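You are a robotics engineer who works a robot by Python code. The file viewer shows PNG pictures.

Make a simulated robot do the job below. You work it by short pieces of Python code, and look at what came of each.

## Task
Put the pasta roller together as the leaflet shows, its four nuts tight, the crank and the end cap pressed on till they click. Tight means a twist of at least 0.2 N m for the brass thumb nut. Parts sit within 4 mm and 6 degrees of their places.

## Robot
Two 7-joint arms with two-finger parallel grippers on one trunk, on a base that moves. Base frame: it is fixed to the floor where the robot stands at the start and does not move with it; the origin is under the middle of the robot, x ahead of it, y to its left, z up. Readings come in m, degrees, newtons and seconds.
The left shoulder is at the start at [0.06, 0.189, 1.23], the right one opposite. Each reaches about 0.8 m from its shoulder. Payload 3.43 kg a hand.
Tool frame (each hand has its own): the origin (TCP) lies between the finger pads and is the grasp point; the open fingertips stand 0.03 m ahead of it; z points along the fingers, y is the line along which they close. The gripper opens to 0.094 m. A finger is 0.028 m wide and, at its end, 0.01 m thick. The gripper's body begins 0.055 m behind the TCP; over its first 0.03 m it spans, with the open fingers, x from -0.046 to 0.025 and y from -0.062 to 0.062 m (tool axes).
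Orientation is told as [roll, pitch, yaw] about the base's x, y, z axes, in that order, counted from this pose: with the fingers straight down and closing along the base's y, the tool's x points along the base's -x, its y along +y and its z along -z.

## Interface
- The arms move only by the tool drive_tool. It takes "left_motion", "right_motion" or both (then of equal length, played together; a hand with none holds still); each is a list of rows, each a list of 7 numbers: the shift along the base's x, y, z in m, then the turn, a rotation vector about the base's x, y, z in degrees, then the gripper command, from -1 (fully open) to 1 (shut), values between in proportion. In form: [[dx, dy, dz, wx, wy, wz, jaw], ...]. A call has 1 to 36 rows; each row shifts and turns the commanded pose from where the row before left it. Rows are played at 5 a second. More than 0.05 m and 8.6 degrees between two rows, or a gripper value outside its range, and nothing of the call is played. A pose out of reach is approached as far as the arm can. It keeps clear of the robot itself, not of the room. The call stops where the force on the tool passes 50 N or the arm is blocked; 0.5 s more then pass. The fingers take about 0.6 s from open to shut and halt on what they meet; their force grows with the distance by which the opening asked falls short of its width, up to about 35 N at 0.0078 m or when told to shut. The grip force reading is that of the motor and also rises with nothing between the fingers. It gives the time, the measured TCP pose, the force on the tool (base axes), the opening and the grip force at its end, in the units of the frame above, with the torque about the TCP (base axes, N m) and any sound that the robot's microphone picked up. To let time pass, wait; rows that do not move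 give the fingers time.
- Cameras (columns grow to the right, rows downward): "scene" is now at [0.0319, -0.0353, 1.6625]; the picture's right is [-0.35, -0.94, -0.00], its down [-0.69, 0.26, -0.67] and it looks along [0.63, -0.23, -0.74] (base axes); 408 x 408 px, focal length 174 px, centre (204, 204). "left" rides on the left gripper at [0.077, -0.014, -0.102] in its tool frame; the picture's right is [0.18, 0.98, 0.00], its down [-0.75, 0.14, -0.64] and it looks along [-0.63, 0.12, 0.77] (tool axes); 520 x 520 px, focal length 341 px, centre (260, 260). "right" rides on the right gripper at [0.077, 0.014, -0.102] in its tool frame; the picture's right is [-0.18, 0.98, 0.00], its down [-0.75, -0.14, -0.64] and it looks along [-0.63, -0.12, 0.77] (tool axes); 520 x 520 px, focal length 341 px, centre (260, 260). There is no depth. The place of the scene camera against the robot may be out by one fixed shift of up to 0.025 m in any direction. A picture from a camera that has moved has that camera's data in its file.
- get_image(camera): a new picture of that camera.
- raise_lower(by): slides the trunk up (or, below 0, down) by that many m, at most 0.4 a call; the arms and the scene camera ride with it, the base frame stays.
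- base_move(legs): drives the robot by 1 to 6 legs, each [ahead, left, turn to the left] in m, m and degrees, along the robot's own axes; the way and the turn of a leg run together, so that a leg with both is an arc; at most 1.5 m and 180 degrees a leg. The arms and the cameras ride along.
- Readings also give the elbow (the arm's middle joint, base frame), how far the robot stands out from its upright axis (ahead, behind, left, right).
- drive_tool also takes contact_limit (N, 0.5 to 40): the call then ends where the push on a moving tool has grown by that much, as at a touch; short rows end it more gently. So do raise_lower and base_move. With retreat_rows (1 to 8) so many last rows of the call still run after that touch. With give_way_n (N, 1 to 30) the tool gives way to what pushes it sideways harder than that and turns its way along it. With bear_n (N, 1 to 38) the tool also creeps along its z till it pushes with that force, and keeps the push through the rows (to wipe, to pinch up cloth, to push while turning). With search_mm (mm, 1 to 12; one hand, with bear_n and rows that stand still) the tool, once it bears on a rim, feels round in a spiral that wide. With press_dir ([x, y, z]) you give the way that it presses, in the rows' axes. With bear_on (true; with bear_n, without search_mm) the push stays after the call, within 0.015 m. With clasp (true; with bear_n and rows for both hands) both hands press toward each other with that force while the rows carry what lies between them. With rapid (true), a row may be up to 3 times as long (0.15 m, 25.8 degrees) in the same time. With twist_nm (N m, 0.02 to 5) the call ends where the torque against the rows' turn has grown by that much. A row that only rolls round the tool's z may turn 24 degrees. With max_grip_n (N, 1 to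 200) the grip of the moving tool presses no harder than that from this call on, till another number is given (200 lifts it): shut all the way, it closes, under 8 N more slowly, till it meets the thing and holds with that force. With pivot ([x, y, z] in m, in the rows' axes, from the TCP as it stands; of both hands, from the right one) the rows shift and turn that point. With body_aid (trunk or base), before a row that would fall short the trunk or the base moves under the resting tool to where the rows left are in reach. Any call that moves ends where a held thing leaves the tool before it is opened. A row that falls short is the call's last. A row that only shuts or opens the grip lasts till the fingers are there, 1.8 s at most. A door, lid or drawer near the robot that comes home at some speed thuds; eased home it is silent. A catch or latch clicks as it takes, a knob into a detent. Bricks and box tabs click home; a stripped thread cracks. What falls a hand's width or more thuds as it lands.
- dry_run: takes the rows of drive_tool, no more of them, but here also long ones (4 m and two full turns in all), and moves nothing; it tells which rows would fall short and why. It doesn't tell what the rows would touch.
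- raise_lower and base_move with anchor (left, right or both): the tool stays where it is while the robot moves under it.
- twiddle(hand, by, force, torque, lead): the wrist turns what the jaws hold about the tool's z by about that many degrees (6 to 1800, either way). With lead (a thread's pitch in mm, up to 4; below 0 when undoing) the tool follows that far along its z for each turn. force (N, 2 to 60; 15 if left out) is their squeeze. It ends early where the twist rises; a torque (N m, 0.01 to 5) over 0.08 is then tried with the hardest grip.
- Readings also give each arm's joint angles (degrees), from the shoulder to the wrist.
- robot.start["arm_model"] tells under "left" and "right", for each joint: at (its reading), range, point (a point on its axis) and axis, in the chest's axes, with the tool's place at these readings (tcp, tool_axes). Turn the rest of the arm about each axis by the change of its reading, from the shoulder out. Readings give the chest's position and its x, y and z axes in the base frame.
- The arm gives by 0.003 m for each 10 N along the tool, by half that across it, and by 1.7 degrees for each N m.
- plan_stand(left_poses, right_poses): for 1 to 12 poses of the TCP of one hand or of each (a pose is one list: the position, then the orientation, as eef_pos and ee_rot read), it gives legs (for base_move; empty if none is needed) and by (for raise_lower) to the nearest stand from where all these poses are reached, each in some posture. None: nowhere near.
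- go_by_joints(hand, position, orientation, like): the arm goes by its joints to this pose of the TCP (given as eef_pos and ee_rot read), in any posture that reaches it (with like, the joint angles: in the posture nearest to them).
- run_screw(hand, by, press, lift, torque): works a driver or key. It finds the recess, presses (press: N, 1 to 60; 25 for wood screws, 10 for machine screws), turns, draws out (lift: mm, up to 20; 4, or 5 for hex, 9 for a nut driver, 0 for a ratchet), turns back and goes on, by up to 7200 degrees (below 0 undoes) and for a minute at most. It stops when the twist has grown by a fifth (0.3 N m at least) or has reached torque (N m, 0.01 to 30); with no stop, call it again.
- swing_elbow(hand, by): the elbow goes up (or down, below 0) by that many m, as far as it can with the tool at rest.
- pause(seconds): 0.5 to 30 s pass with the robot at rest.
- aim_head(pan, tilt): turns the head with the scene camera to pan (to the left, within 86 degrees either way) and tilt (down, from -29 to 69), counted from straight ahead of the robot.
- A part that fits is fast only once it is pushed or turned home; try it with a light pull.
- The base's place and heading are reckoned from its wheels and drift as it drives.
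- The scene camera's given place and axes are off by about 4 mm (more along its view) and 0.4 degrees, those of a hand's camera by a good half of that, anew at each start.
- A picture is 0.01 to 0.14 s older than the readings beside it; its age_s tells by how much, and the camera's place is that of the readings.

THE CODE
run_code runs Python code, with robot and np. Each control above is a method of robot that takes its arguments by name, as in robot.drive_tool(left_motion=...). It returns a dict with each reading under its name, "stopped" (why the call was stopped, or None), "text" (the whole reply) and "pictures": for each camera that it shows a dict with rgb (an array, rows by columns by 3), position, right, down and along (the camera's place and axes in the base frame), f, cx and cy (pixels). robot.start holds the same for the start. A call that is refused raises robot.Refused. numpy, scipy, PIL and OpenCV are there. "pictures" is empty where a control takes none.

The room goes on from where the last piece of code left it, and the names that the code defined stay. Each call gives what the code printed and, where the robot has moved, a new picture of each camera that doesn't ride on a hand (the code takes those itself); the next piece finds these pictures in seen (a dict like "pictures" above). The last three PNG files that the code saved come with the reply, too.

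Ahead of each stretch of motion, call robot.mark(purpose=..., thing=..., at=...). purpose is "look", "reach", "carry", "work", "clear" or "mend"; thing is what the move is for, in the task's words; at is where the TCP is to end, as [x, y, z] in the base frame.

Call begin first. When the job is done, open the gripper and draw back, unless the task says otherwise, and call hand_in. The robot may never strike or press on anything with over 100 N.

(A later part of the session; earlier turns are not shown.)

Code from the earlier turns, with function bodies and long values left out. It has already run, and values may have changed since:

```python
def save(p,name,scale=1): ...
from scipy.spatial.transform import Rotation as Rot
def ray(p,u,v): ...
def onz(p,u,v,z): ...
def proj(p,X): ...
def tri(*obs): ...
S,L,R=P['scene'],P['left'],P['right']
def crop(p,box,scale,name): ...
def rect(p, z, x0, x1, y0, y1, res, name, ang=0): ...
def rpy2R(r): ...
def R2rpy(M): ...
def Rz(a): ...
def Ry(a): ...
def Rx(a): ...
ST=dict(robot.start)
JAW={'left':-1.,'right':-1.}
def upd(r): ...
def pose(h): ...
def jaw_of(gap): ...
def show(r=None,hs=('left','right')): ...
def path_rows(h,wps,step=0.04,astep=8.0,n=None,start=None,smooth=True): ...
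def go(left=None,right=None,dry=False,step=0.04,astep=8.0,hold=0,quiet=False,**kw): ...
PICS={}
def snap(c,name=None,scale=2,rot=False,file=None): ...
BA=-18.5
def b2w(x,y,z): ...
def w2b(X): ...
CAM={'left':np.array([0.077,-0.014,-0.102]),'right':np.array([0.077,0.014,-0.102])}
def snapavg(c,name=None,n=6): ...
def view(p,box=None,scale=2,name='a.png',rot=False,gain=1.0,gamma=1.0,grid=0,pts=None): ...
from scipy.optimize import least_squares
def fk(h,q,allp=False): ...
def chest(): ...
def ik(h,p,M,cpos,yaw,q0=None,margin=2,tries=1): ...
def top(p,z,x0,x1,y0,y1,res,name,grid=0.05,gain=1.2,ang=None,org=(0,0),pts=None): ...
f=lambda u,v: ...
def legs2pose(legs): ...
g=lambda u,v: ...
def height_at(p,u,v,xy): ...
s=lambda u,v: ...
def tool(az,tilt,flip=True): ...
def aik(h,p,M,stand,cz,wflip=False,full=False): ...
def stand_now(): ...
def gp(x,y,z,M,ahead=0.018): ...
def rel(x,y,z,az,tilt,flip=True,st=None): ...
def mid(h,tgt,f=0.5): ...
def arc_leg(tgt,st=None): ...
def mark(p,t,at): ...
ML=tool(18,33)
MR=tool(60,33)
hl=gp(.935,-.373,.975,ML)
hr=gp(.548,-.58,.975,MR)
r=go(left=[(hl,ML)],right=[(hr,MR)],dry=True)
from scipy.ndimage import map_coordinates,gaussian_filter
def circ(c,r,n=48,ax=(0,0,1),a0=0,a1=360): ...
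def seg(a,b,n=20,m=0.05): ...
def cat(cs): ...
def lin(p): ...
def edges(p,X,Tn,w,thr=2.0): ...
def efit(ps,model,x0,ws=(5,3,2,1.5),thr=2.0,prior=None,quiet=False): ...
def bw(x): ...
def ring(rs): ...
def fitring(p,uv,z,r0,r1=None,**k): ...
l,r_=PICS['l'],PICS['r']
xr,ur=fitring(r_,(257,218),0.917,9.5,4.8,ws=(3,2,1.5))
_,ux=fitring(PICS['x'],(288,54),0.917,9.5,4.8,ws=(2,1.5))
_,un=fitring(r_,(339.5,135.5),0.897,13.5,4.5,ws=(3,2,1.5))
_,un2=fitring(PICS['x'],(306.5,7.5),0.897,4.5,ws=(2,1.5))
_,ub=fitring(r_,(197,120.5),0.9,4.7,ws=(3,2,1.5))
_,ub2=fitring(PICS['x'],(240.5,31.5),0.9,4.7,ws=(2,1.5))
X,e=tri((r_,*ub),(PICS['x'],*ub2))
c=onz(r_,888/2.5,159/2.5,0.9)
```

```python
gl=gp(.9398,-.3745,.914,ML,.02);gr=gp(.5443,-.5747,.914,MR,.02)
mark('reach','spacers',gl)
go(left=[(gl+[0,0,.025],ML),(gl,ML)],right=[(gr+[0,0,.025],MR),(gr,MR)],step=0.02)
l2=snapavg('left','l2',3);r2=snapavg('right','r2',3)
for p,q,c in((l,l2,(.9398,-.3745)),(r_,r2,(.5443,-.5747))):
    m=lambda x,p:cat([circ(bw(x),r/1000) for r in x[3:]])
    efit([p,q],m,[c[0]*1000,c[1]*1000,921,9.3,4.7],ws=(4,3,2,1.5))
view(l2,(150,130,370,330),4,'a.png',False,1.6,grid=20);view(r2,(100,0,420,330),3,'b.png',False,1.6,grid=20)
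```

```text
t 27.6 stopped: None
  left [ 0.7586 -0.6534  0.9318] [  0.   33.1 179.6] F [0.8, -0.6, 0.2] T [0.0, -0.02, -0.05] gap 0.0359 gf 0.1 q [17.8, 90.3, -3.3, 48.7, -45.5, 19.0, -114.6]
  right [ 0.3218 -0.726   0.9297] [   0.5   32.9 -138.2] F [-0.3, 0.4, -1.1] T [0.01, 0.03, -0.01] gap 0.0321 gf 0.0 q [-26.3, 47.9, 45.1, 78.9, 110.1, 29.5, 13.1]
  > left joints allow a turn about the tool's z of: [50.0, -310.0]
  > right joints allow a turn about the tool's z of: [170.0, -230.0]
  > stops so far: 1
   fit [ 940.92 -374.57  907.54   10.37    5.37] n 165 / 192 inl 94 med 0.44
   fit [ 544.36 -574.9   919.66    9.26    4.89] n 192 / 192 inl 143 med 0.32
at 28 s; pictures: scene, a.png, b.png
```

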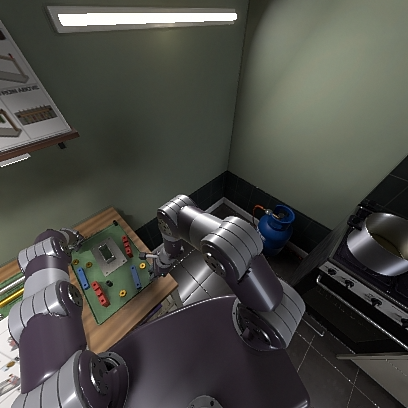

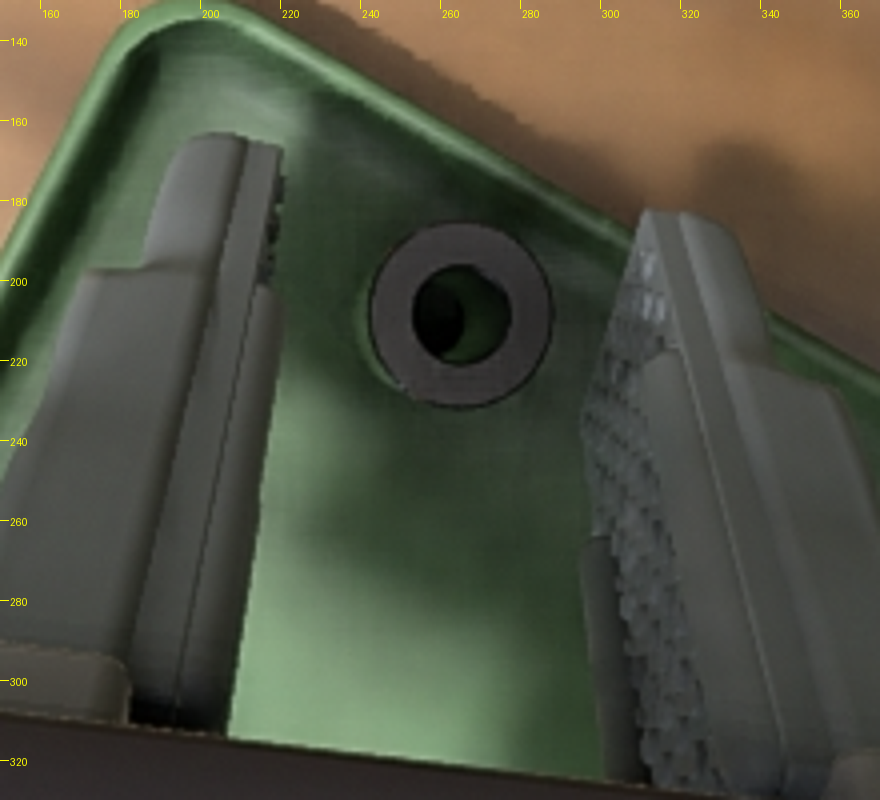

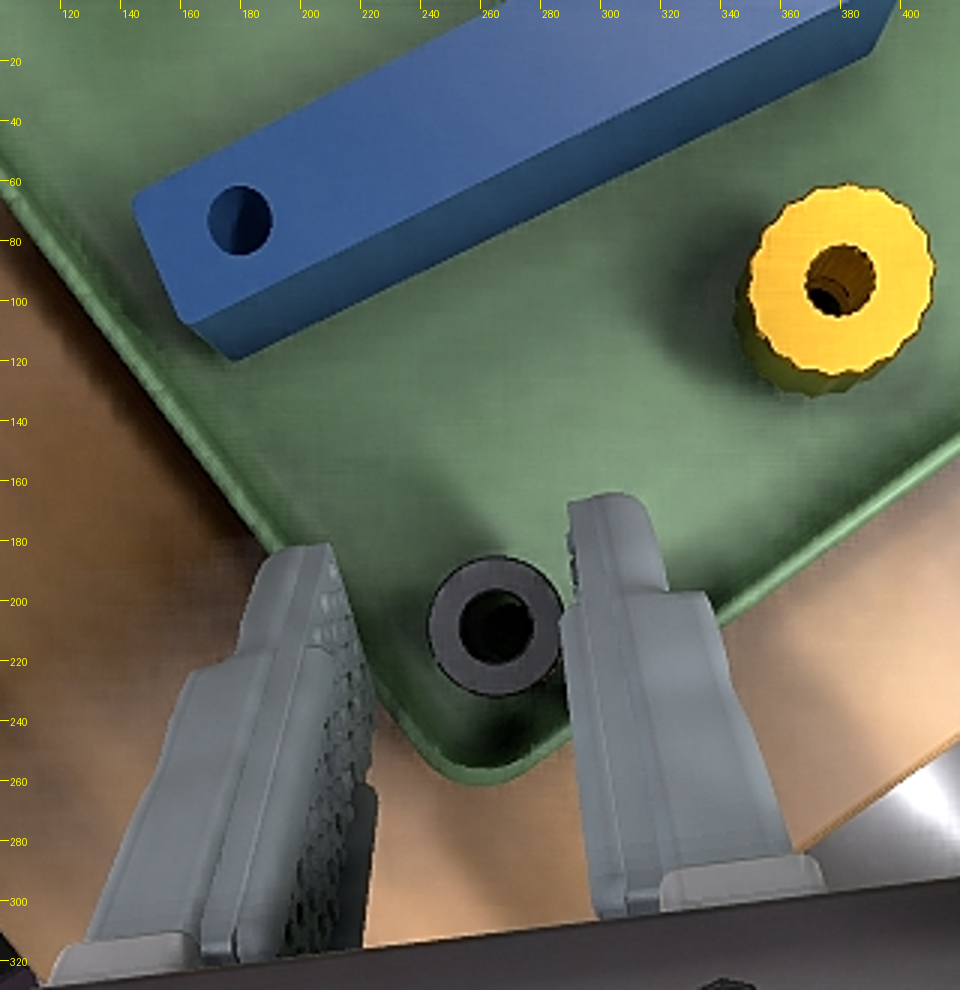

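```python
def camR(p):
    A=np.stack([p['right'],p['down'],p['along']],1);U,_,V=np.linalg.svd(A);return U@V
MNT={}
for h,ps in(('left',[(L,robot.start['left_eef_pos'],robot.start['left_ee_rot'])]),('right',[(R,robot.start['right_eef_pos'],robot.start['right_ee_rot'])])):
    p,e,rr=ps[0];Mt=rpy2R(rr);MNT[h]=(Mt.T@(p['position']-np.array(e)),Mt.T@camR(p));print(h,MNT[h])
def tcp_from(p,h):
    Mt=camR(p)@MNT[h][1].T;return p['position']-Mt@MNT[h][0],Mt
for n,h in(('l','left'),('l2','left'),('r','right'),('r2','right'),('base1','left'),('tray1','right'),('leaf1','left'),('t2a','left'),('x','right')):
    a,B=tcp_from(PICS[n],h);a0,B0=PICS[n]['tcp'];print(n,(a-a0)*1000,np.degrees(Rot.from_matrix(B@B0.T).as_rotvec()))
print(robot.get_image(camera='left').keys())
```

```text
left (array([ 0.0758, -0.0135, -0.1022]), array([[ 0.1848, -0.754 , -0.6304],
       [ 0.9828,  0.1418,  0.1185],
       [ 0.0001, -0.6414,  0.7672]]))
right (array([ 0.0775,  0.0151, -0.102 ]), array([[-0.1848, -0.7533, -0.6312],
       [ 0.9828, -0.1403, -0.1203],
       [ 0.0021, -0.6425,  0.7662]]))
l [ 0.5435  2.0796 -0.1227] [ 0.0159  0.0753 -0.0885]
l2 [1.4279 3.3952 0.7662] [ 0.0672  0.0811 -0.101 ]
r [-1.697   1.8372 -1.9821] [-0.0135 -0.0164 -0.0436]
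r2 [-1.0446  1.4236  1.4341] [ 0.0543 -0.1652 -0.1127]
base1 [ 1.4588  1.1014 -0.4483] [-0.0605  0.0441 -0.0534]
tray1 [ 0.3619  0.6989 -0.8328] [0.0625 0.0154 0.0089]
leaf1 [-0.3734 -0.1096 -0.9548] [ 0.0231 -0.1691 -0.0473]
t2a [2.3173 1.9853 1.6965] [0.0249 0.0541 0.0707]
x [-0.9582  2.7687 -0.5704] [-0.138   0.0266  0.0156]
dict_keys(['stopped', 'text', 'taken', 'pictures'])
at 28 s; pictures: none, as the robot has not moved
```

```python
for h in MNT:
    sg=1 if h=='left' else -1
    al=-np.array([0.077,-0.014*sg,-0.102])+np.array([0,0,-0.0085]);al/=np.linalg.norm(al);rt=np.array([0.1848*sg,0.9828,0]);rt-=al*(rt@al);rt/=np.linalg.norm(rt)
    print(al,MNT[h][1][:,2])
    MNT[h]=(CAM[h],MNT[h][1])
for n,h in(('l','left'),('l2','left'),('r','right'),('r2','right'),('base1','left'),('tray1','right'),('leaf1','left'),('t2a','left'),('x','right')):
    a,B=tcp_from(PICS[n],h);a0,B0=PICS[n]['tcp'];print(n,(a-a0)*1000)
for h,a,b,t0,t1 in(('left','l','l2',hl,gl),('right','r','r2',hr,gr)):
    cs=t1-PICS[a]['tcp'][0]
    print(h,'cmd',cs*1000,'cam',(tcp_from(PICS[b],h)[0]-tcp_from(PICS[a],h)[0])*1000,'eef',(PICS[b]['tcp'][0]-PICS[a]['tcp'][0])*1000)
    print('  cam-target',(tcp_from(PICS[a],h)[0]-t0)*1000,(tcp_from(PICS[b],h)[0]-t1)*1000)
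for i in range(3): print(robot.get_image(camera='right')['pictures']['right']['position'])
for h in MNT:
    c,C=chest();p_,M_=fk(h,ST[h+'_joint angles']);print(c+C@p_,ST[h+'_eef_pos'])
```

```text
[-0.6315  0.1148  0.7668] [-0.6304  0.1185  0.7672]
[-0.6315 -0.1148  0.7668] [-0.6312 -0.1203  0.7662]
l [-0.5886  1.611  -0.5892]
l2 [0.2957 2.9273 0.2993]
r [-0.657   1.3177 -1.7344]
r2 [-0.008   0.9034  1.6942]
base1 [2.6788 1.0917 0.0317]
tray1 [ 0.1459  1.8603 -0.9646]
leaf1 [ 0.6323 -0.1156 -0.1137]
t2a [1.1617 1.5818 1.2267]
x [-0.2395  1.8564 -0.3174]
left cmd [  0.4116  -1.1551 -58.1266] cam [ -1.6157   0.0163 -56.2115] eef [ -2.5  -1.3 -57.1]
  cam-target [ 1.9866 -0.17   -1.7853] [-2.6159  2.7823  1.3259]
right cmd [ -6.0406   6.8717 -59.3266] cam [ -9.251    5.3858 -56.9715] eef [ -9.9   5.8 -60.4]
  cam-target [ 2.7407 -0.0756 -1.7305] [-3.8674 -0.1683  0.6207]
[ 0.337  -0.7289  1.059 ]
[ 0.337  -0.7289  1.059 ]
[ 0.337  -0.7289  1.059 ]
[ 0.758  -0.6515  0.9341] [0.7586, -0.6534, 0.9318]
[ 0.3219 -0.7236  0.9321] [0.3218, -0.726, 0.9297]
at 28 s; pictures: none, as the robot has not moved
```

```python
for p,uv in((l,(254,215.5)),(l2,(265,208.5)),(r_,(257,218)),(r2,(265,208.5))):
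    fitring(p,uv,0.92,9.4,4.8,ws=(3,2,1.5))
for p,uv in((r_,(339.5,135.5)),(r2,(380.5,93.3))): fitring(p,uv,0.9,12.7,4.7,ws=(3,2,1.5))
for p,uv in((r_,(197,120.5)),(r2,(180,73.3))): fitring(p,uv,0.9,4.7,ws=(3,2,1.5))
print(w2b(r_['position']),w2b(r2['position']),w2b(l['position']),w2b(l2['position']))
print(Rz(-BA)@(gr-PICS['r']['tcp'][0]),Rz(-BA)@(gl-PICS['l']['tcp'][0]))
```

```text
fit [ 939.65 -374.32    9.58    4.99] n 96 / 96 inl 80 med 0.17
   fit [ 940.36 -373.16    9.1     5.1 ] n 94 / 96 inl 86 med 0.13
   fit [ 544.3  -574.57    9.47    4.84] n 96 / 96 inl 85 med 0.15
   fit [ 544.24 -575.09    9.03    4.99] n 96 / 96 inl 80 med 0.15
   fit [ 611.9  -566.19   12.52    4.75] n 96 / 96 inl 96 med 0.13
   fit [ 612.72 -566.72   12.69    4.87] n 96 / 96 inl 88 med 0.19
   fit [ 550.8  -502.97    4.78] n 48 / 48 inl 48 med 0.06
   fit [ 551.15 -502.3     4.9 ] n 48 / 48 inl 48 med 0.08
[ 0.5627 -0.5866  1.1158] [ 0.5509 -0.5843  1.059 ] [ 0.9318 -0.3595  1.1158] [ 0.9303 -0.3601  1.0596]
[-0.0079  0.0046 -0.0593] [ 0.0008 -0.001  -0.0581]
at 28 s; pictures: none, as the robot has not moved
```

```python
def intool(p,h,X):
    a,B=tcp_from(p,h);return B.T@(np.array(X)-a)
def shift(h,d,n=1,jaw=None,w=(0,0,0)):
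    j=JAW[h] if jaw is None else jaw
    return [[float(x)/n for x in d]+[float(x)/n for x in w]+[float(j)] for i in range(n)]
def drive(left=None,right=None,quiet=False,**kw):
    d={h:[list(map(float,r)) for r in w] for h,w in(('left',left),('right',right)) if w is not None}
    n=max(len(v) for v in d.values())
    for h in d: d[h]+=[[0,0,0,0,0,0,d[h][-1][6]]]*(n-len(d[h]))
    r=upd(robot.drive_tool(**{h+'_motion':v for h,v in d.items()},**kw))
    for h in d: JAW[h]=d[h][-1][6]
    if not quiet: show(r,list(d))
    return r
tl_=intool(l2,'left',b2w(.94036,-.37316,.914));tr_=intool(r2,'right',b2w(.54424,-.57509,.914));print(tl_*1000,tr_*1000)
dl=ML[:,1]*tl_[1];dr=MR[:,1]*tr_[1]
drive(left=shift('left',dl)+shift('left',[0,0,0],1,1),right=shift('right',dr)+shift('right',[0,0,0],1,1))
l3=snapavg('left','l3',3);r3=snapavg('right','r3',3)
view(l3,(170,130,350,300),4,'a.png',False,1.6,grid=20);view(r3,(170,130,350,300),4,'b.png',False,1.6,grid=20)
```

```text
[ 2.2797  1.6788 23.0646] [ 1.8445  2.411  21.9804]
t 28.3 stopped: None
  left [ 0.757  -0.6544  0.9329] [  0.   32.9 179.6] F [-0.5, 0.5, -0.1] T [-0.02, -0.03, 0.03] gap 0.0181 gf 34.9 q [17.6, 90.4, -3.4, 48.6, -45.1, 19.3, -114.9]
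  right [ 0.3243 -0.7255  0.9295] [   0.5   32.8 -138.1] F [1.0, -0.7, 0.2] T [-0.02, 0.0, 0.02] gap 0.018 gf 35.6 q [-26.1, 48.2, 44.6, 78.9, 109.4, 29.4, 13.7]
  > left joints allow a turn about the tool's z of: [50.0, -310.0]
  > right joints allow a turn about the tool's z of: [170.0, -230.0]
  > stops so far: 1
at 28 s; pictures: scene, a.png, b.png
```

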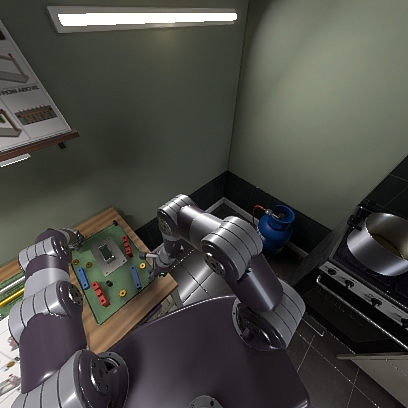

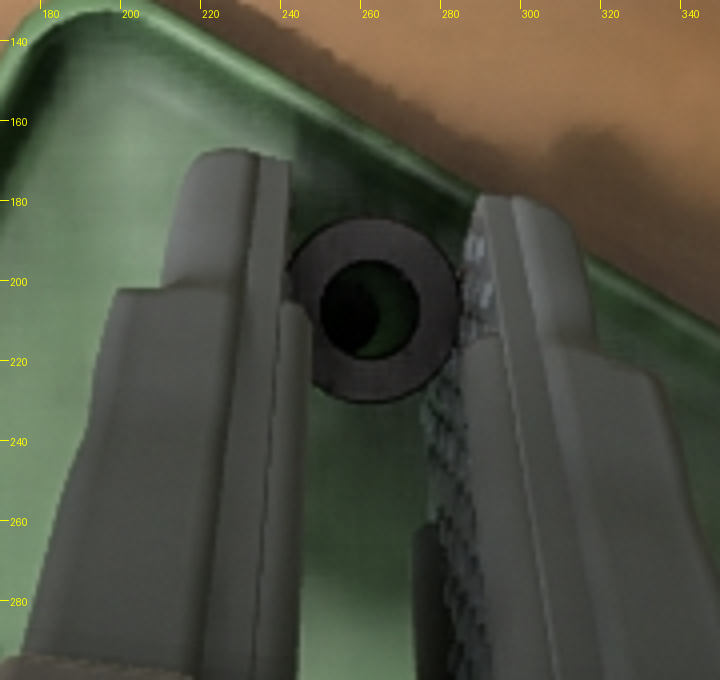

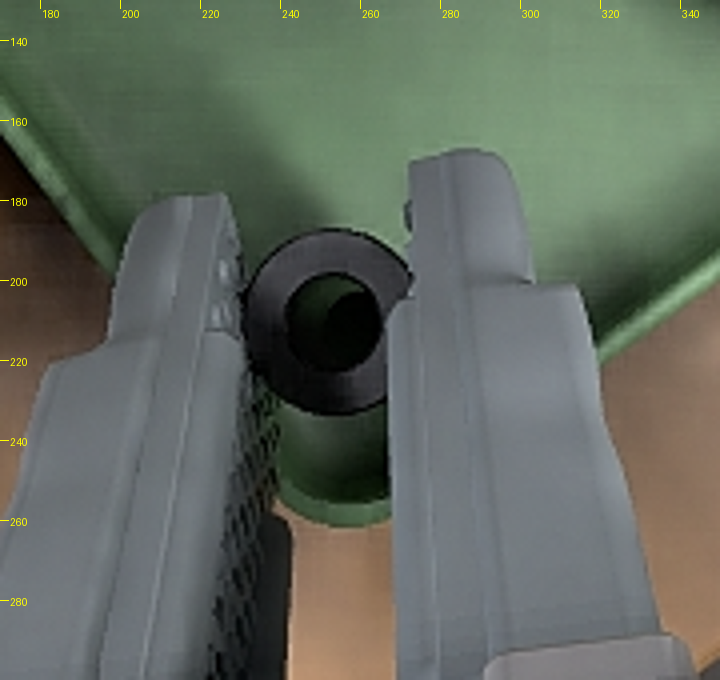

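```python
tl=rel(.57,.23,1.23,50,33);tr=rel(.46,-.13,1.23,60,33)
print(aik('left',*tl,stand_now(),1.3),aik('right',*tr,stand_now(),1.3))
pl_,Ml_=pose('left');pr_,Mr_=pose('right')
wl=[(pl_+[0,0,.06],None),tl];wr=[(pr_+[0,0,.06],None),tr]
r=go(left=wl,right=wr,dry=True)
if 'every row' in r['text']:
    mark('carry','spacers',b2w(.814,.585,.93))
    go(left=wl,right=wr)
    a=(0.13,-0.36,0);b=(0.175,0.33,0)
    r=upd(robot.base_move(legs=[arc_leg(a),arc_leg(b,a)]));show(r);print(stand_now())
    view(snapavg('left','l'),(0,0,520,340),3,'a.png',False,1.8,grid=20);view(snapavg('right','r'),(0,0,520,340),3,'b.png',False,1.4,grid=20)
```

```text
(14.3, array([ -6.,  32.,   5.,  91., -44.,  41., -93.])) (16.0, array([  6.,  18.,   5., 116.,  52.,  39.,  72.]))
11 rows; every row is in reach
t 31.7 stopped: None
  left [ 0.559  -0.7427  1.2299] [   0.1   32.9 -173.6] F [-0.2, 0.5, -0.2] T [0.0, -0.02, 0.03] gap 0.0181 gf 35.1 q [-6.0, 32.1, 3.4, 93.5, -44.3, 39.7, -92.1]
  right [ 0.2313 -0.9266  1.2306] [   0.    33.4 -163.6] F [0.6, -0.3, 1.1] T [0.0, -0.01, 0.0] gap 0.0177 gf 35.1 q [6.8, 14.3, 10.6, 114.5, 53.3, 39.1, 71.2]
  > left joints allow a turn about the tool's z of: [80.0, -270.0]
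  > right joints allow a turn about the tool's z of: [100.0, -250.0]
  > stops so far: 1
t 37.2 stopped: None
  left [0.8713 0.2862 1.2293] [  -0.1   33.  -148.3] F [-1.0, 0.1, 0.4] T [-0.02, -0.01, 0.01] gap 0.0181 gf 34.8 q [-6.1, 32.2, 3.4, 93.3, -44.5, 40.1, -92.0]
  right [ 0.6517 -0.0199  1.2308] [  -0.1   33.4 -138.1] F [0.7, -0.2, 0.3] T [0.02, 0.0, -0.04] gap 0.0176 gf 35.4 q [6.7, 14.3, 10.6, 114.5, 53.4, 39.0, 71.2]
  > stops so far: 1
(np.float64(0.162533124881561), np.float64(0.31347158294849453), 0.3999999999999986)
at 37 s; pictures: scene, a.png, b.png
```

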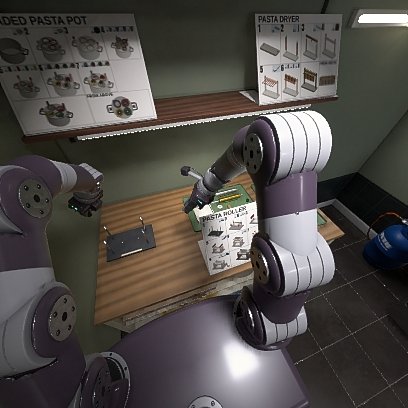

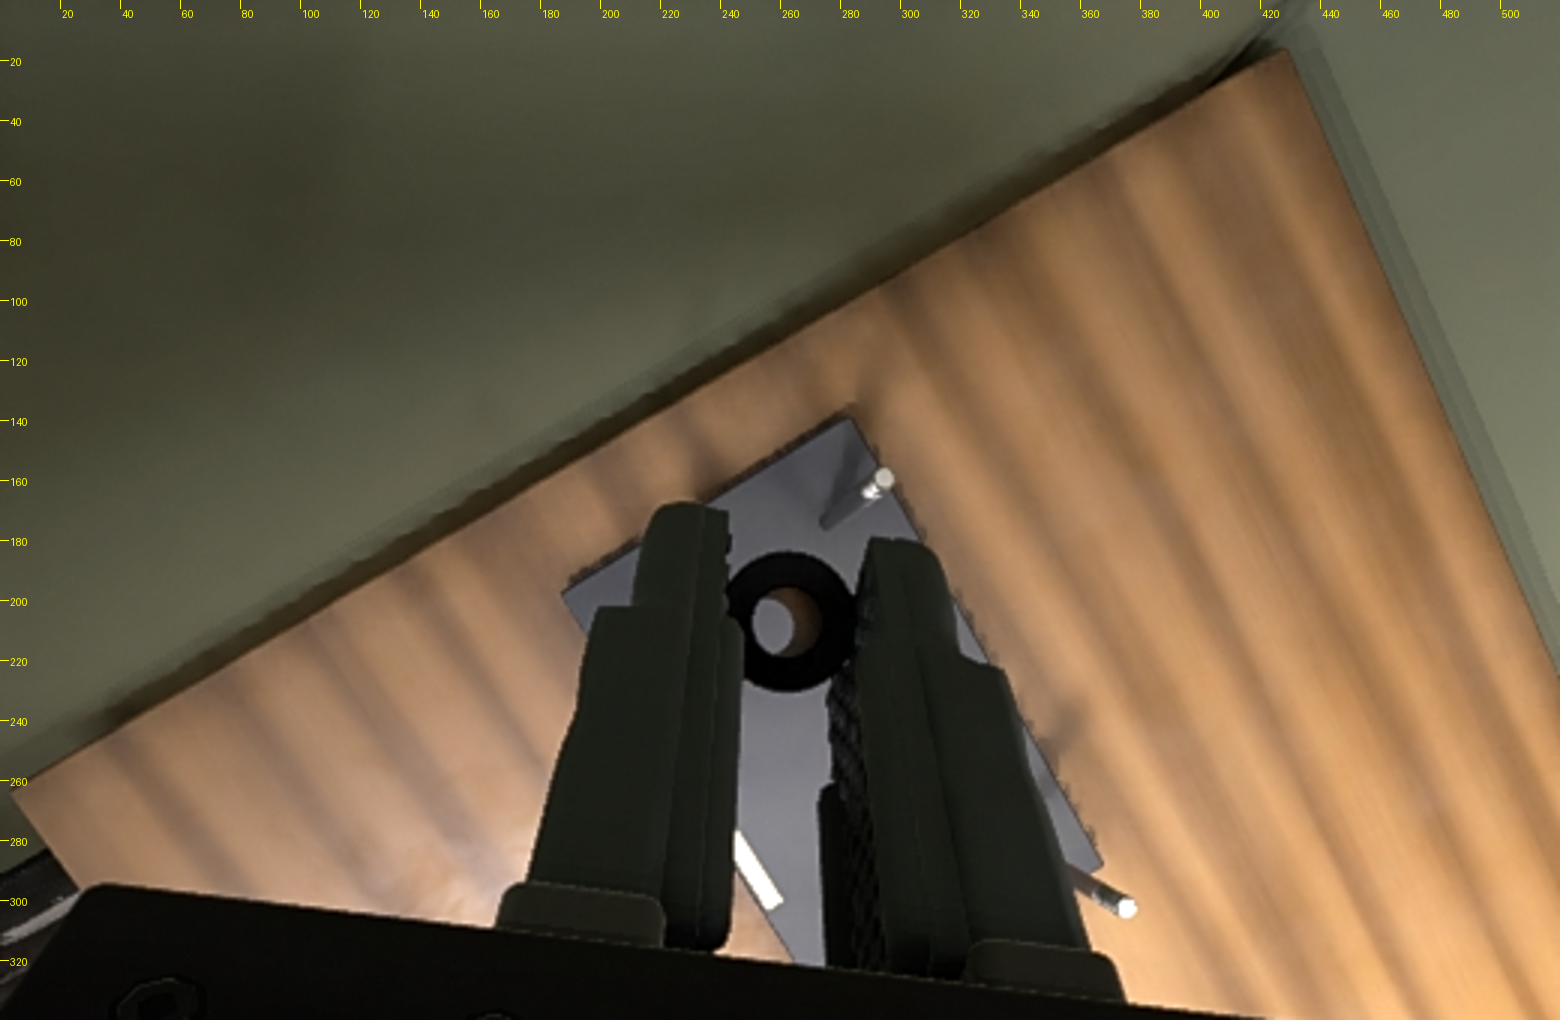

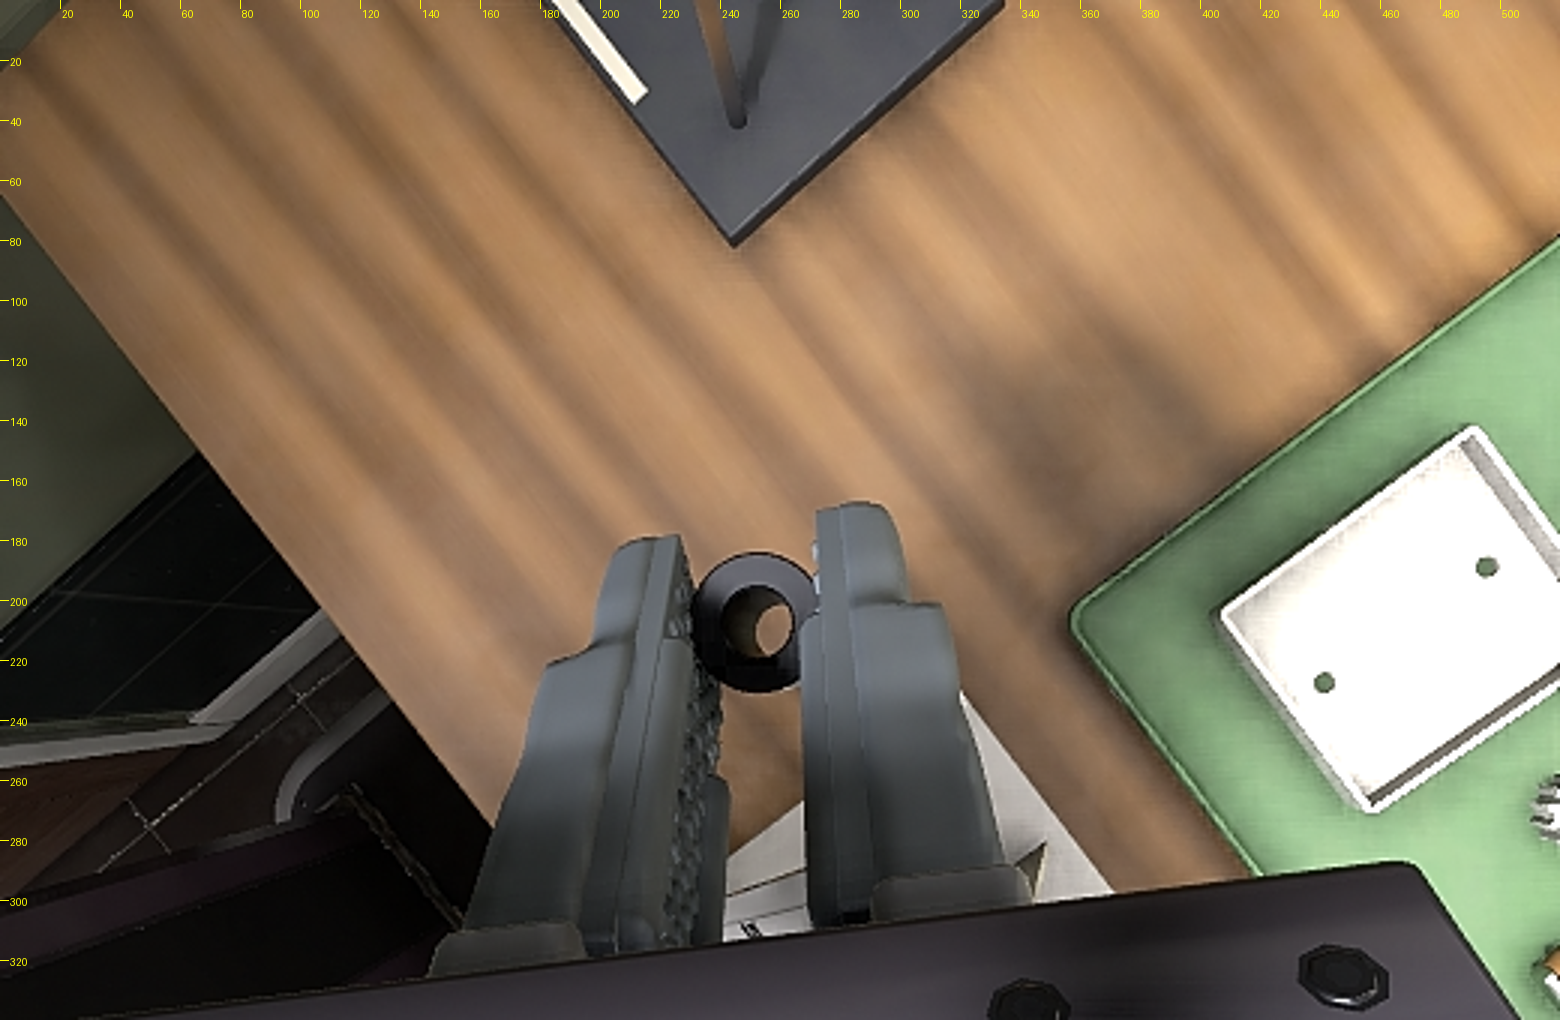

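```python
l,r_=PICS['l'],PICS['r']
def overlay(p,cs,box,scale,name,gain=1.6):
    view(p,box,scale,name,False,gain,grid=20,pts=cs[0] if isinstance(cs,tuple) else cs)
for n,uv,z in(('BL',(283.7,138.7),.891),('FL',(187.3,197.3),.891),('BR',(367.3,288),.891),('tipBL',(294.7,159.3),1.014),('tipBR',(375.7,302.7),1.014),('footBL',(275.3,173.7),.891),('tblFL',(3,264.5),.879),('tblBL',(429,16),.879)):
    print(n,w2b(onz(l,*uv,z)))
print('FR',w2b(onz(r_,244.7,79,.891)),w2b(onz(r_,246,40,.891)))
print(height_at(l,375.7,302.7,onz(l,275.3,173.7,.891)+b2w(0.004,-0.173,0)),height_at(l,294.7,159.3,onz(l,275.3,173.7,.891)))
def held_fit(p,h,uvt,L=35,quiet=False):
    a,B=tcp_from(p,h)
    X0=onz(p,*uvt,a[2]-0.0105);x0=list(w2b(X0)*1000)+[0,0]
    def m(x,p):
        ax=Rz(BA)@np.array([x[3]/100,x[4]/100,1]);ax/=np.linalg.norm(ax);c=bw(x)
        top_=circ(c,.00485,ax=ax);out=circ(c,.009,ax=ax);bot=circ(c-ax*L/1000,.00485,ax=ax)
        return cat([top_,out,bot])
    x=efit(p,m,x0,ws=(3,2,1.5,1),thr=3,quiet=quiet)
    ax=Rz(BA)@np.array([x[3]/100,x[4]/100,1]);ax/=np.linalg.norm(ax)
    print(h,'top in tool',B.T@(bw(x)-a)*1000,'bottom',B.T@(bw(x)-ax*L/1000-a)*1000,'tilt deg',np.degrees(x[3:]/100))
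    return x,m
x,m=held_fit(l,'left',(262.5,207));overlay(l,m(x,l),(225,170,305,245),10,'a.png',3)
x,m=held_fit(r_,'right',(252.5,207));overlay(r_,m(x,r_),(215,170,295,245),10,'b.png',2)
```

```text
BL [0.8486 0.6122 0.891 ]
FL [0.698  0.6113 0.891 ]
BR [0.8501 0.3716 0.891 ]
tipBL [0.8167 0.577  1.014 ]
tipBR [0.8184 0.4031 1.014 ]
footBL [0.8156 0.5785 0.891 ]
tblFL [0.443  0.6603 0.879 ]
tblBL [1.1078 0.6539 0.879 ]
FR [0.7013 0.3727 0.891 ] [0.7325 0.4088 0.891 ]
(np.float64(1.0167975540045777), np.float64(0.0022128331964418103)) (np.float64(1.01727707215689), np.float64(0.001670340869514772))
   fit [ 743.05  559.56 1223.44    0.48   -0.27] n 114 / 144 inl 79 med 0.21
left top in tool [ 8.5985 -0.0187 13.6411] bottom [-10.4896  -0.144   42.9776] tilt deg [ 0.2722 -0.1575]
   fit [ 630.19  202.75 1222.28    0.01    2.64] n 117 / 144 inl 90 med 0.25
right top in tool [ 7.9262 -2.5453 15.3239] bottom [-12.0594  -2.2285  44.0549] tilt deg [0.0065 1.515 ]
at 37 s; pictures: a.png, b.png
```

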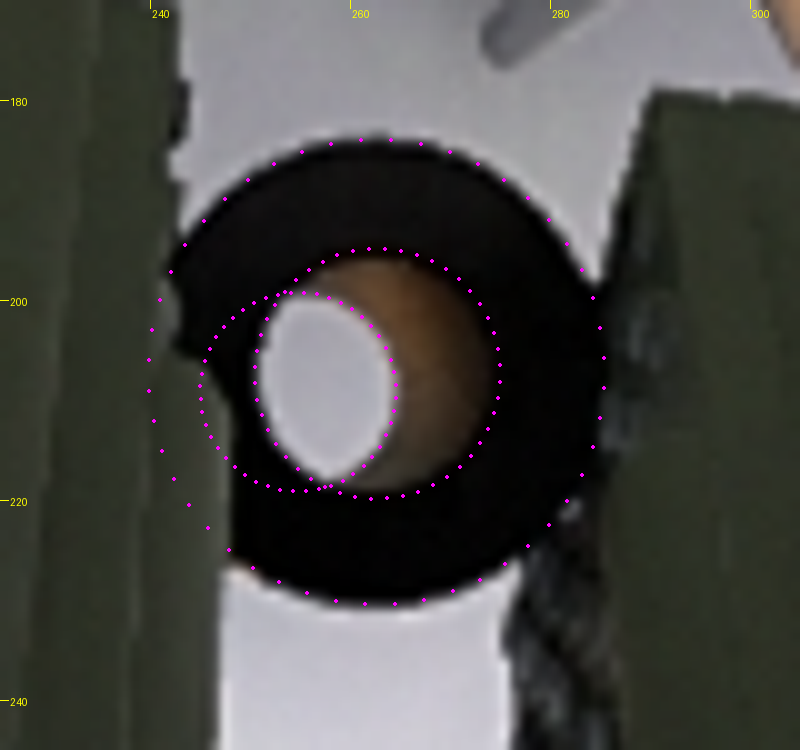

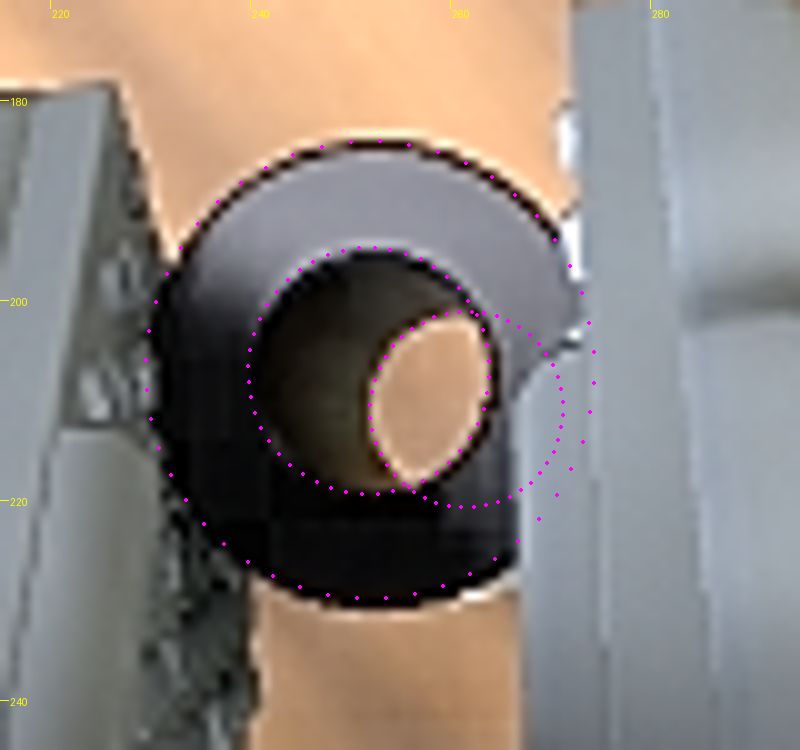

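```python
ZTIP=1.015
ML=tool(62,33);botL=np.array([-10.5,-0.14,43.0])/1000
tip=onz(l,294.7,159.3,ZTIP);a,B=tcp_from(l,'left')
tgt=tip+[0,0,.013]-ML@botL+(pose('left')[0]-a)
print(aik('left',tgt,ML,stand_now(),1.3),aik('left',tgt-[0,0,.135],ML,stand_now(),1.3))
r=go(left=[(tgt+[0,0,.04],ML),(tgt,ML),(tgt-[0,0,.135],ML)],dry=True)
if 'every row' in r['text']:
    mark('carry','spacer',tgt-[0,0,.135])
    go(left=[(tgt+[0,0,.03],ML),(tgt,ML)])
    l=snapavg('left','l');view(l,(0,0,520,340),2.5,'a.png',False,1.8,grid=20);view(l,(225,170,305,245),10,'b.png',False,2,grid=10)
```

```text
(9.4, array([ -4.,  68.,   1.,  60., -44.,  46., -84.])) (12.2, array([ -4.,  92.,  -4.,  45., -47.,  43., -80.]))
9 rows; every row is in reach
t 39.3 stopped: None
  left [0.9494 0.2761 1.0676] [   0.1   32.8 -136.4] F [-0.3, 0.0, 0.0] T [0.02, 0.0, -0.01] gap 0.0181 gf 35.1 q [-4.6, 66.4, 2.3, 61.6, -44.9, 44.7, -82.4]
  > left joints allow a turn about the tool's z of: [90.0, -260.0]
  > stops so far: 1
at 39 s; pictures: scene, a.png, b.png
```

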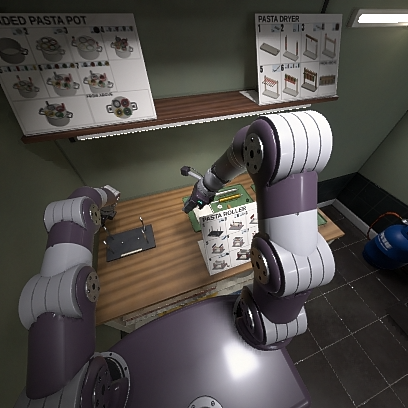

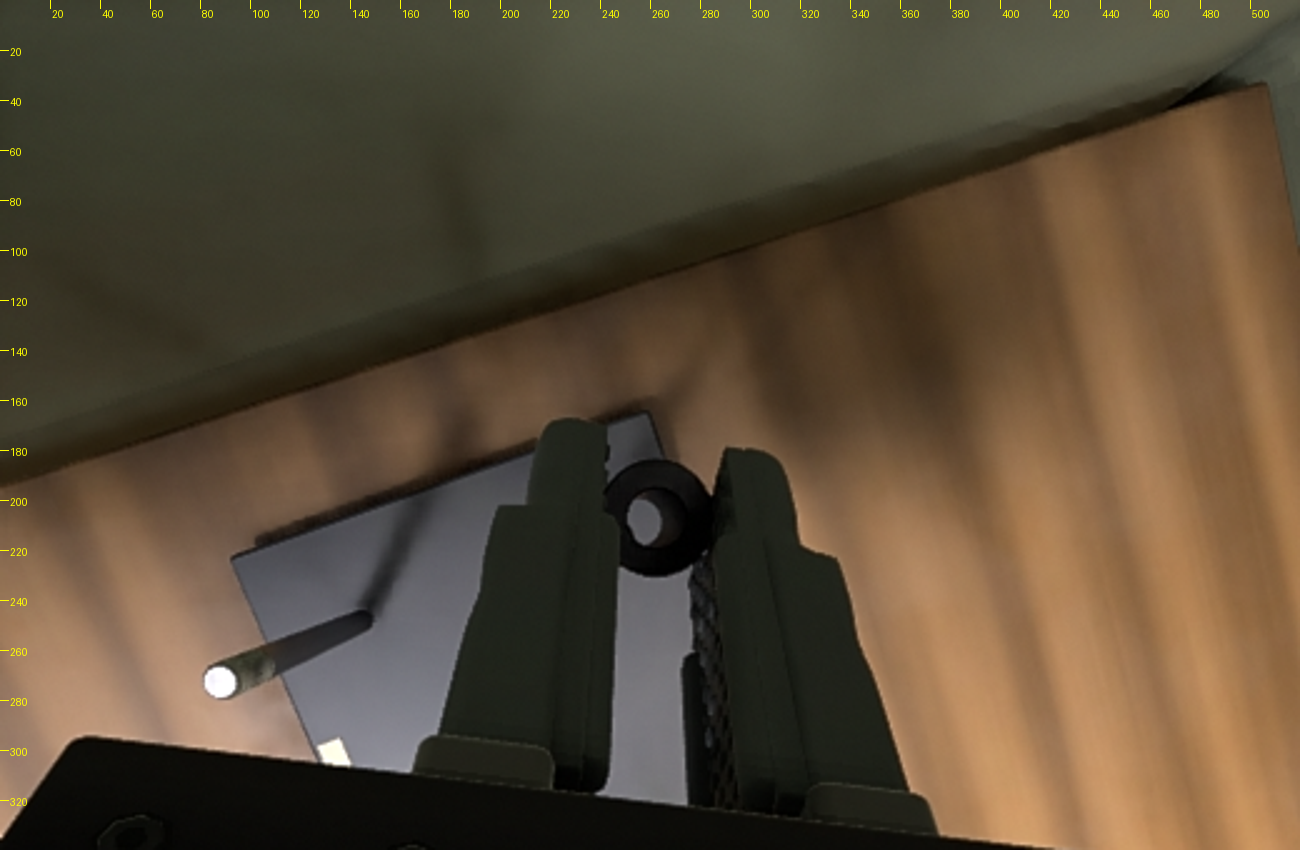

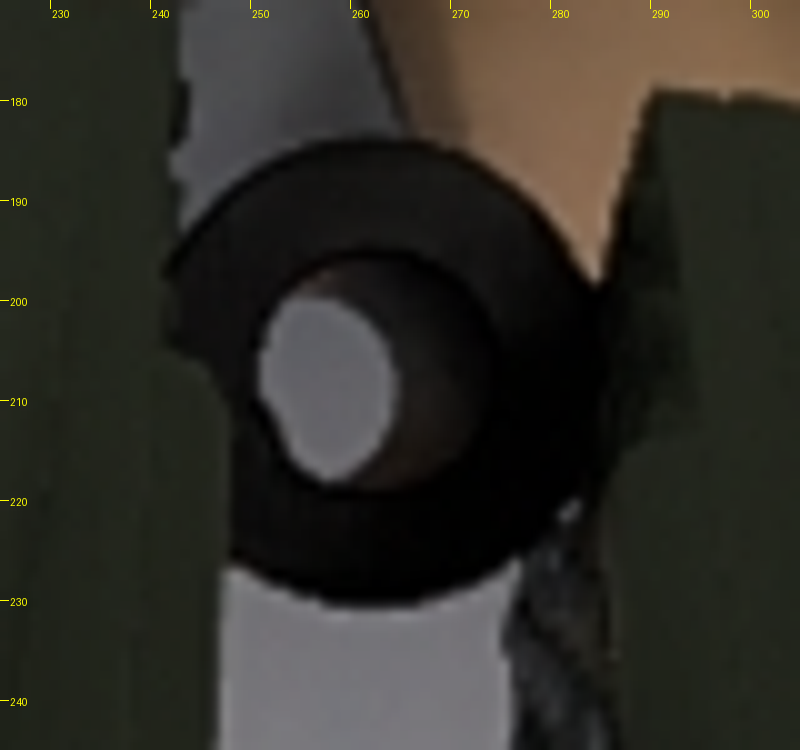

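```python
PD=dict(hx=75.,hy=120.,rx=42.5,ry=87.,zt=891.,H=124.)
def pf(x,u,v,w=0):   # plate frame (mm) -> world; x=(cx,cy,yaw,z)
    return bw(np.array([x[0],x[1],x[3]])+Rz(x[2])@np.array([u,v,w]))
def plate_curves(x,D=PD,tips=True,n=30):
    hx,hy=D['hx'],D['hy'];cs=[]
    c=[(-hx,-hy),(-hx,hy),(hx,hy),(hx,-hy)]
    for i in range(4): cs.append(seg(pf(x,*c[i]),pf(x,*c[(i+1)%4]),n))
    if tips:
        for a in(-1,1):
            for b in(-1,1): cs.append(circ(pf(x,a*D['rx'],b*D['ry'],D['H']),.0034,16))
    return cat(cs)
for n,uv,z in(('BL',(259.3,164),.891),('FL',(92.3,223),.891),('tipFL',(88,272.6),1.015),('footFL',(145,247),.891),('tblBL',(506.5,33.5),.879)):
    print(n,w2b(onz(l,*uv,z)))
print(height_at(l,88,272.6,onz(l,145,247,.891)))
fitring(l,(88,272.6),1.015,3.3,ws=(2,1.5))
a,B=tcp_from(l,'left');print('bottom',w2b(a+B@botL),'tcp cam-eef',a-pose('left')[0],'tgt',tgt,a)
view(l,(60,200,180,320),8,'a.png',False,1.8,grid=10)
```

```text
BL [0.847  0.6118 0.891 ]
FL [0.6948 0.6101 0.891 ]
tipFL [0.7277 0.5747 1.015 ]
footFL [0.7285 0.5763 0.891 ]
tblBL [1.1065 0.6527 0.879 ]
(np.float64(1.0173125247327952), np.float64(0.001546560209588125))
   fit [727.68 574.54   3.12] n 48 / 48 inl 48 med 0.04
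bottom [0.819  0.5775 1.027 ] tcp cam-eef [0.0002 0.0015 0.0012] tgt [0.9484 0.277  1.0689] [0.9496 0.2776 1.0688]
at 39 s; pictures: a.png
```

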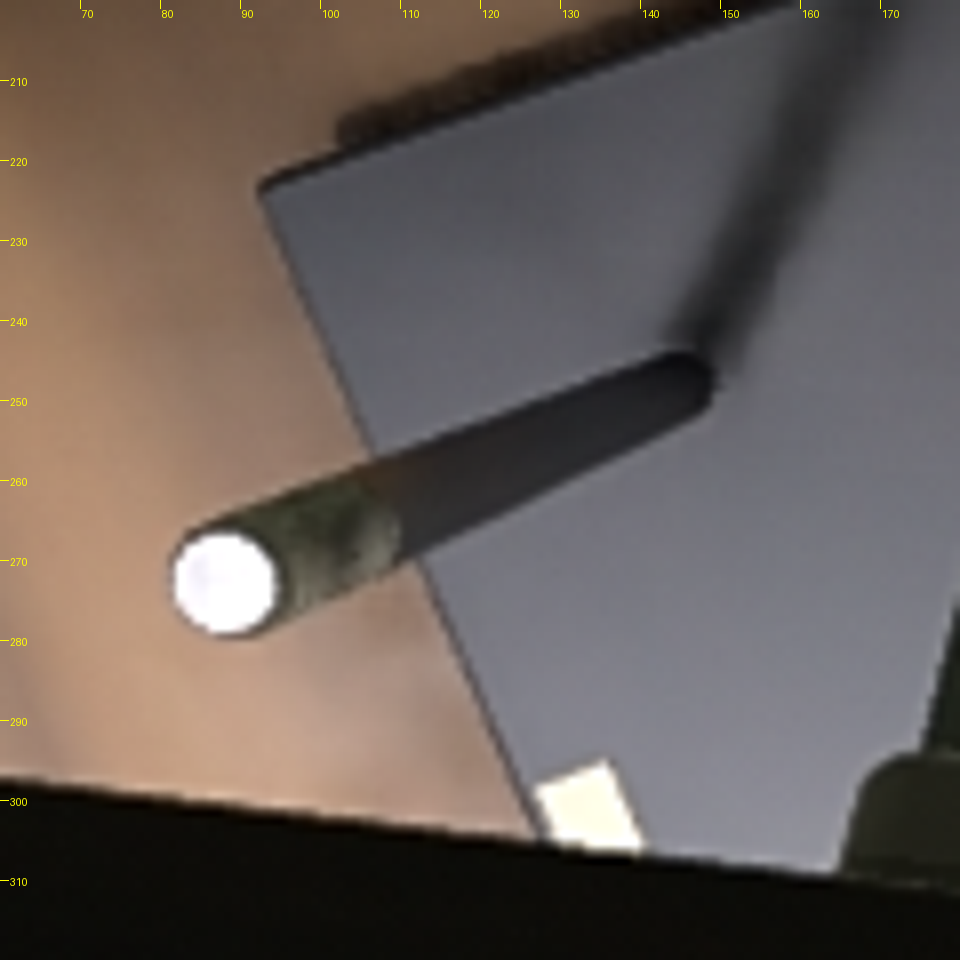

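```python
d=b2w(-0.005,-0.0017,-0.004)
drive(left=shift('left',d,2))
l=snapavg('left','l');view(l,(225,170,305,245),10,'b.png',False,2,grid=10)
```

```text
t 40.8 stopped: None
  left [0.9437 0.2772 1.0648] [   0.2   32.8 -136.4] F [-0.1, -1.7, -0.6] T [-0.04, -0.05, -0.02] gap 0.0181 gf 35.2 q [-4.7, 65.1, 3.5, 63.5, -46.3, 43.2, -80.3]
  > left joints allow a turn about the tool's z of: [90.0, -260.0]
  > stops so far: 1
at 41 s; pictures: scene, b.png
```

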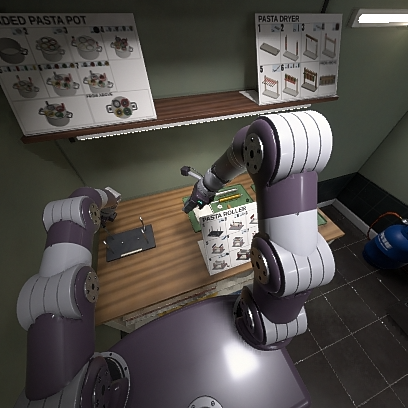

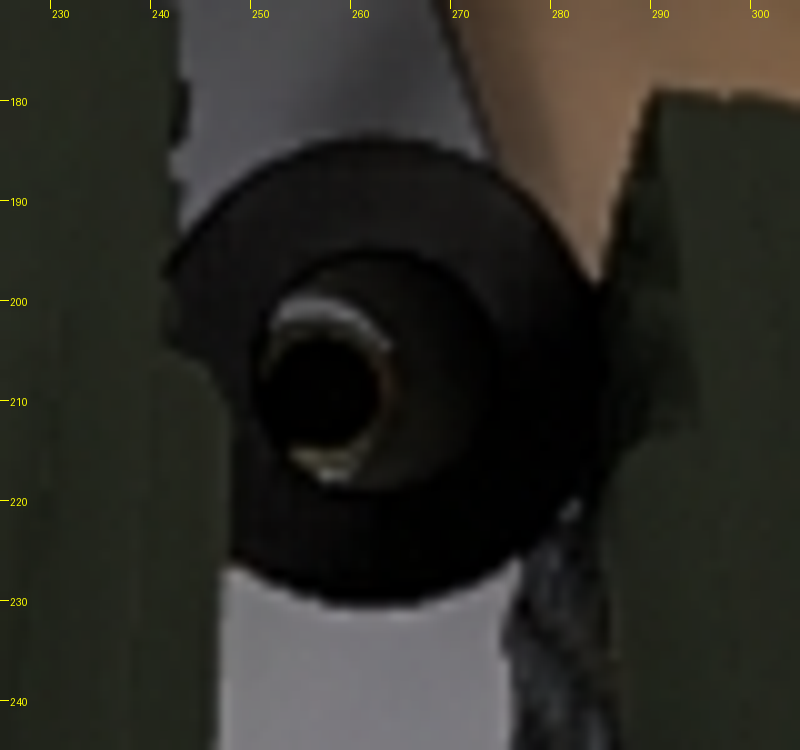

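```python
a,B=tcp_from(l,'left');bot=a+B@botL;tip=onz(l,257.3,209.2,1.017);d=tip-bot;print(w2b(d)*1000,w2b(tip))
d[2]=0
r=drive(left=shift('left',d)+shift('left',[0,0,-.024],5),contact_limit=6)
l=snapavg('left','l',3);view(l,(225,170,305,245),8,'b.png',False,2,grid=10)
```

```text
[ 1.6041 -0.477  -4.918 ] [0.816 0.575 1.017]
t 42.4 stopped: None
  left [0.943  0.2767 1.0397] [   0.    33.  -136.3] F [2.3, -0.4, 0.1] T [-0.01, -0.04, 0.03] gap 0.0181 gf 35.4 q [-4.9, 68.3, 4.2, 61.4, -47.8, 42.3, -78.2]
  > left joints allow a turn about the tool's z of: [90.0, -260.0]
  > stops so far: 1
at 42 s; pictures: scene, b.png
```

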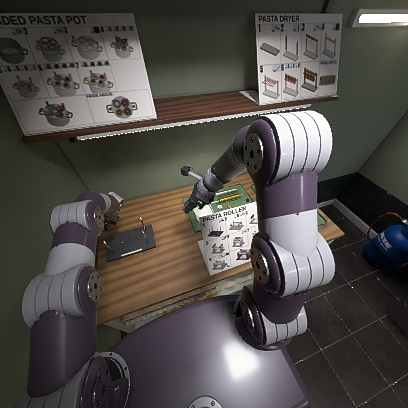

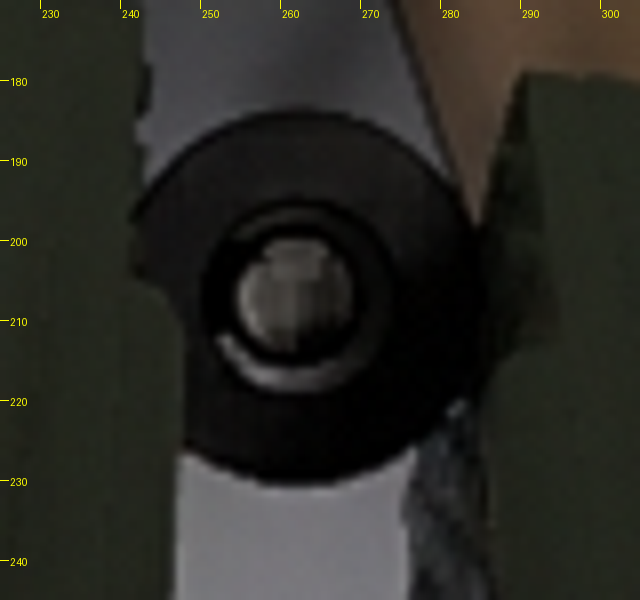

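```python
r=drive(left=shift('left',[0,0,-.095],8)+shift('left',[0,0,-.016],6),contact_limit=7)
l=snapavg('left','l',3);view(l,(0,0,520,340),2,'b.png',False,2,grid=20)
a,B=tcp_from(l,'left');print(w2b(a+B@botL))
```

```text
t 47.4 stopped: stopped in row 11 (left hand): the force on the tool changed by as much as was asked; the commanded pose now lies on the row's line, as far along as the tool got
  left [0.9437 0.2759 0.9441] [  -0.1   32.9 -136.4] F [1.0, -0.7, 1.9] T [-0.01, -0.01, -0.03] gap 0.0181 gf 35.0 q [-4.8, 84.3, 3.6, 48.4, -49.8, 40.7, -75.7]
  > left joints allow a turn about the tool's z of: [90.0, -260.0]
  > stops so far: 1
  > stopped in row 11 (left hand): the force on the tool changed by as much as was asked; the commanded pose now lies on the row's line, as far along as the tool got
[0.8135 0.5752 0.9017]
at 47 s; pictures: scene, b.png
```

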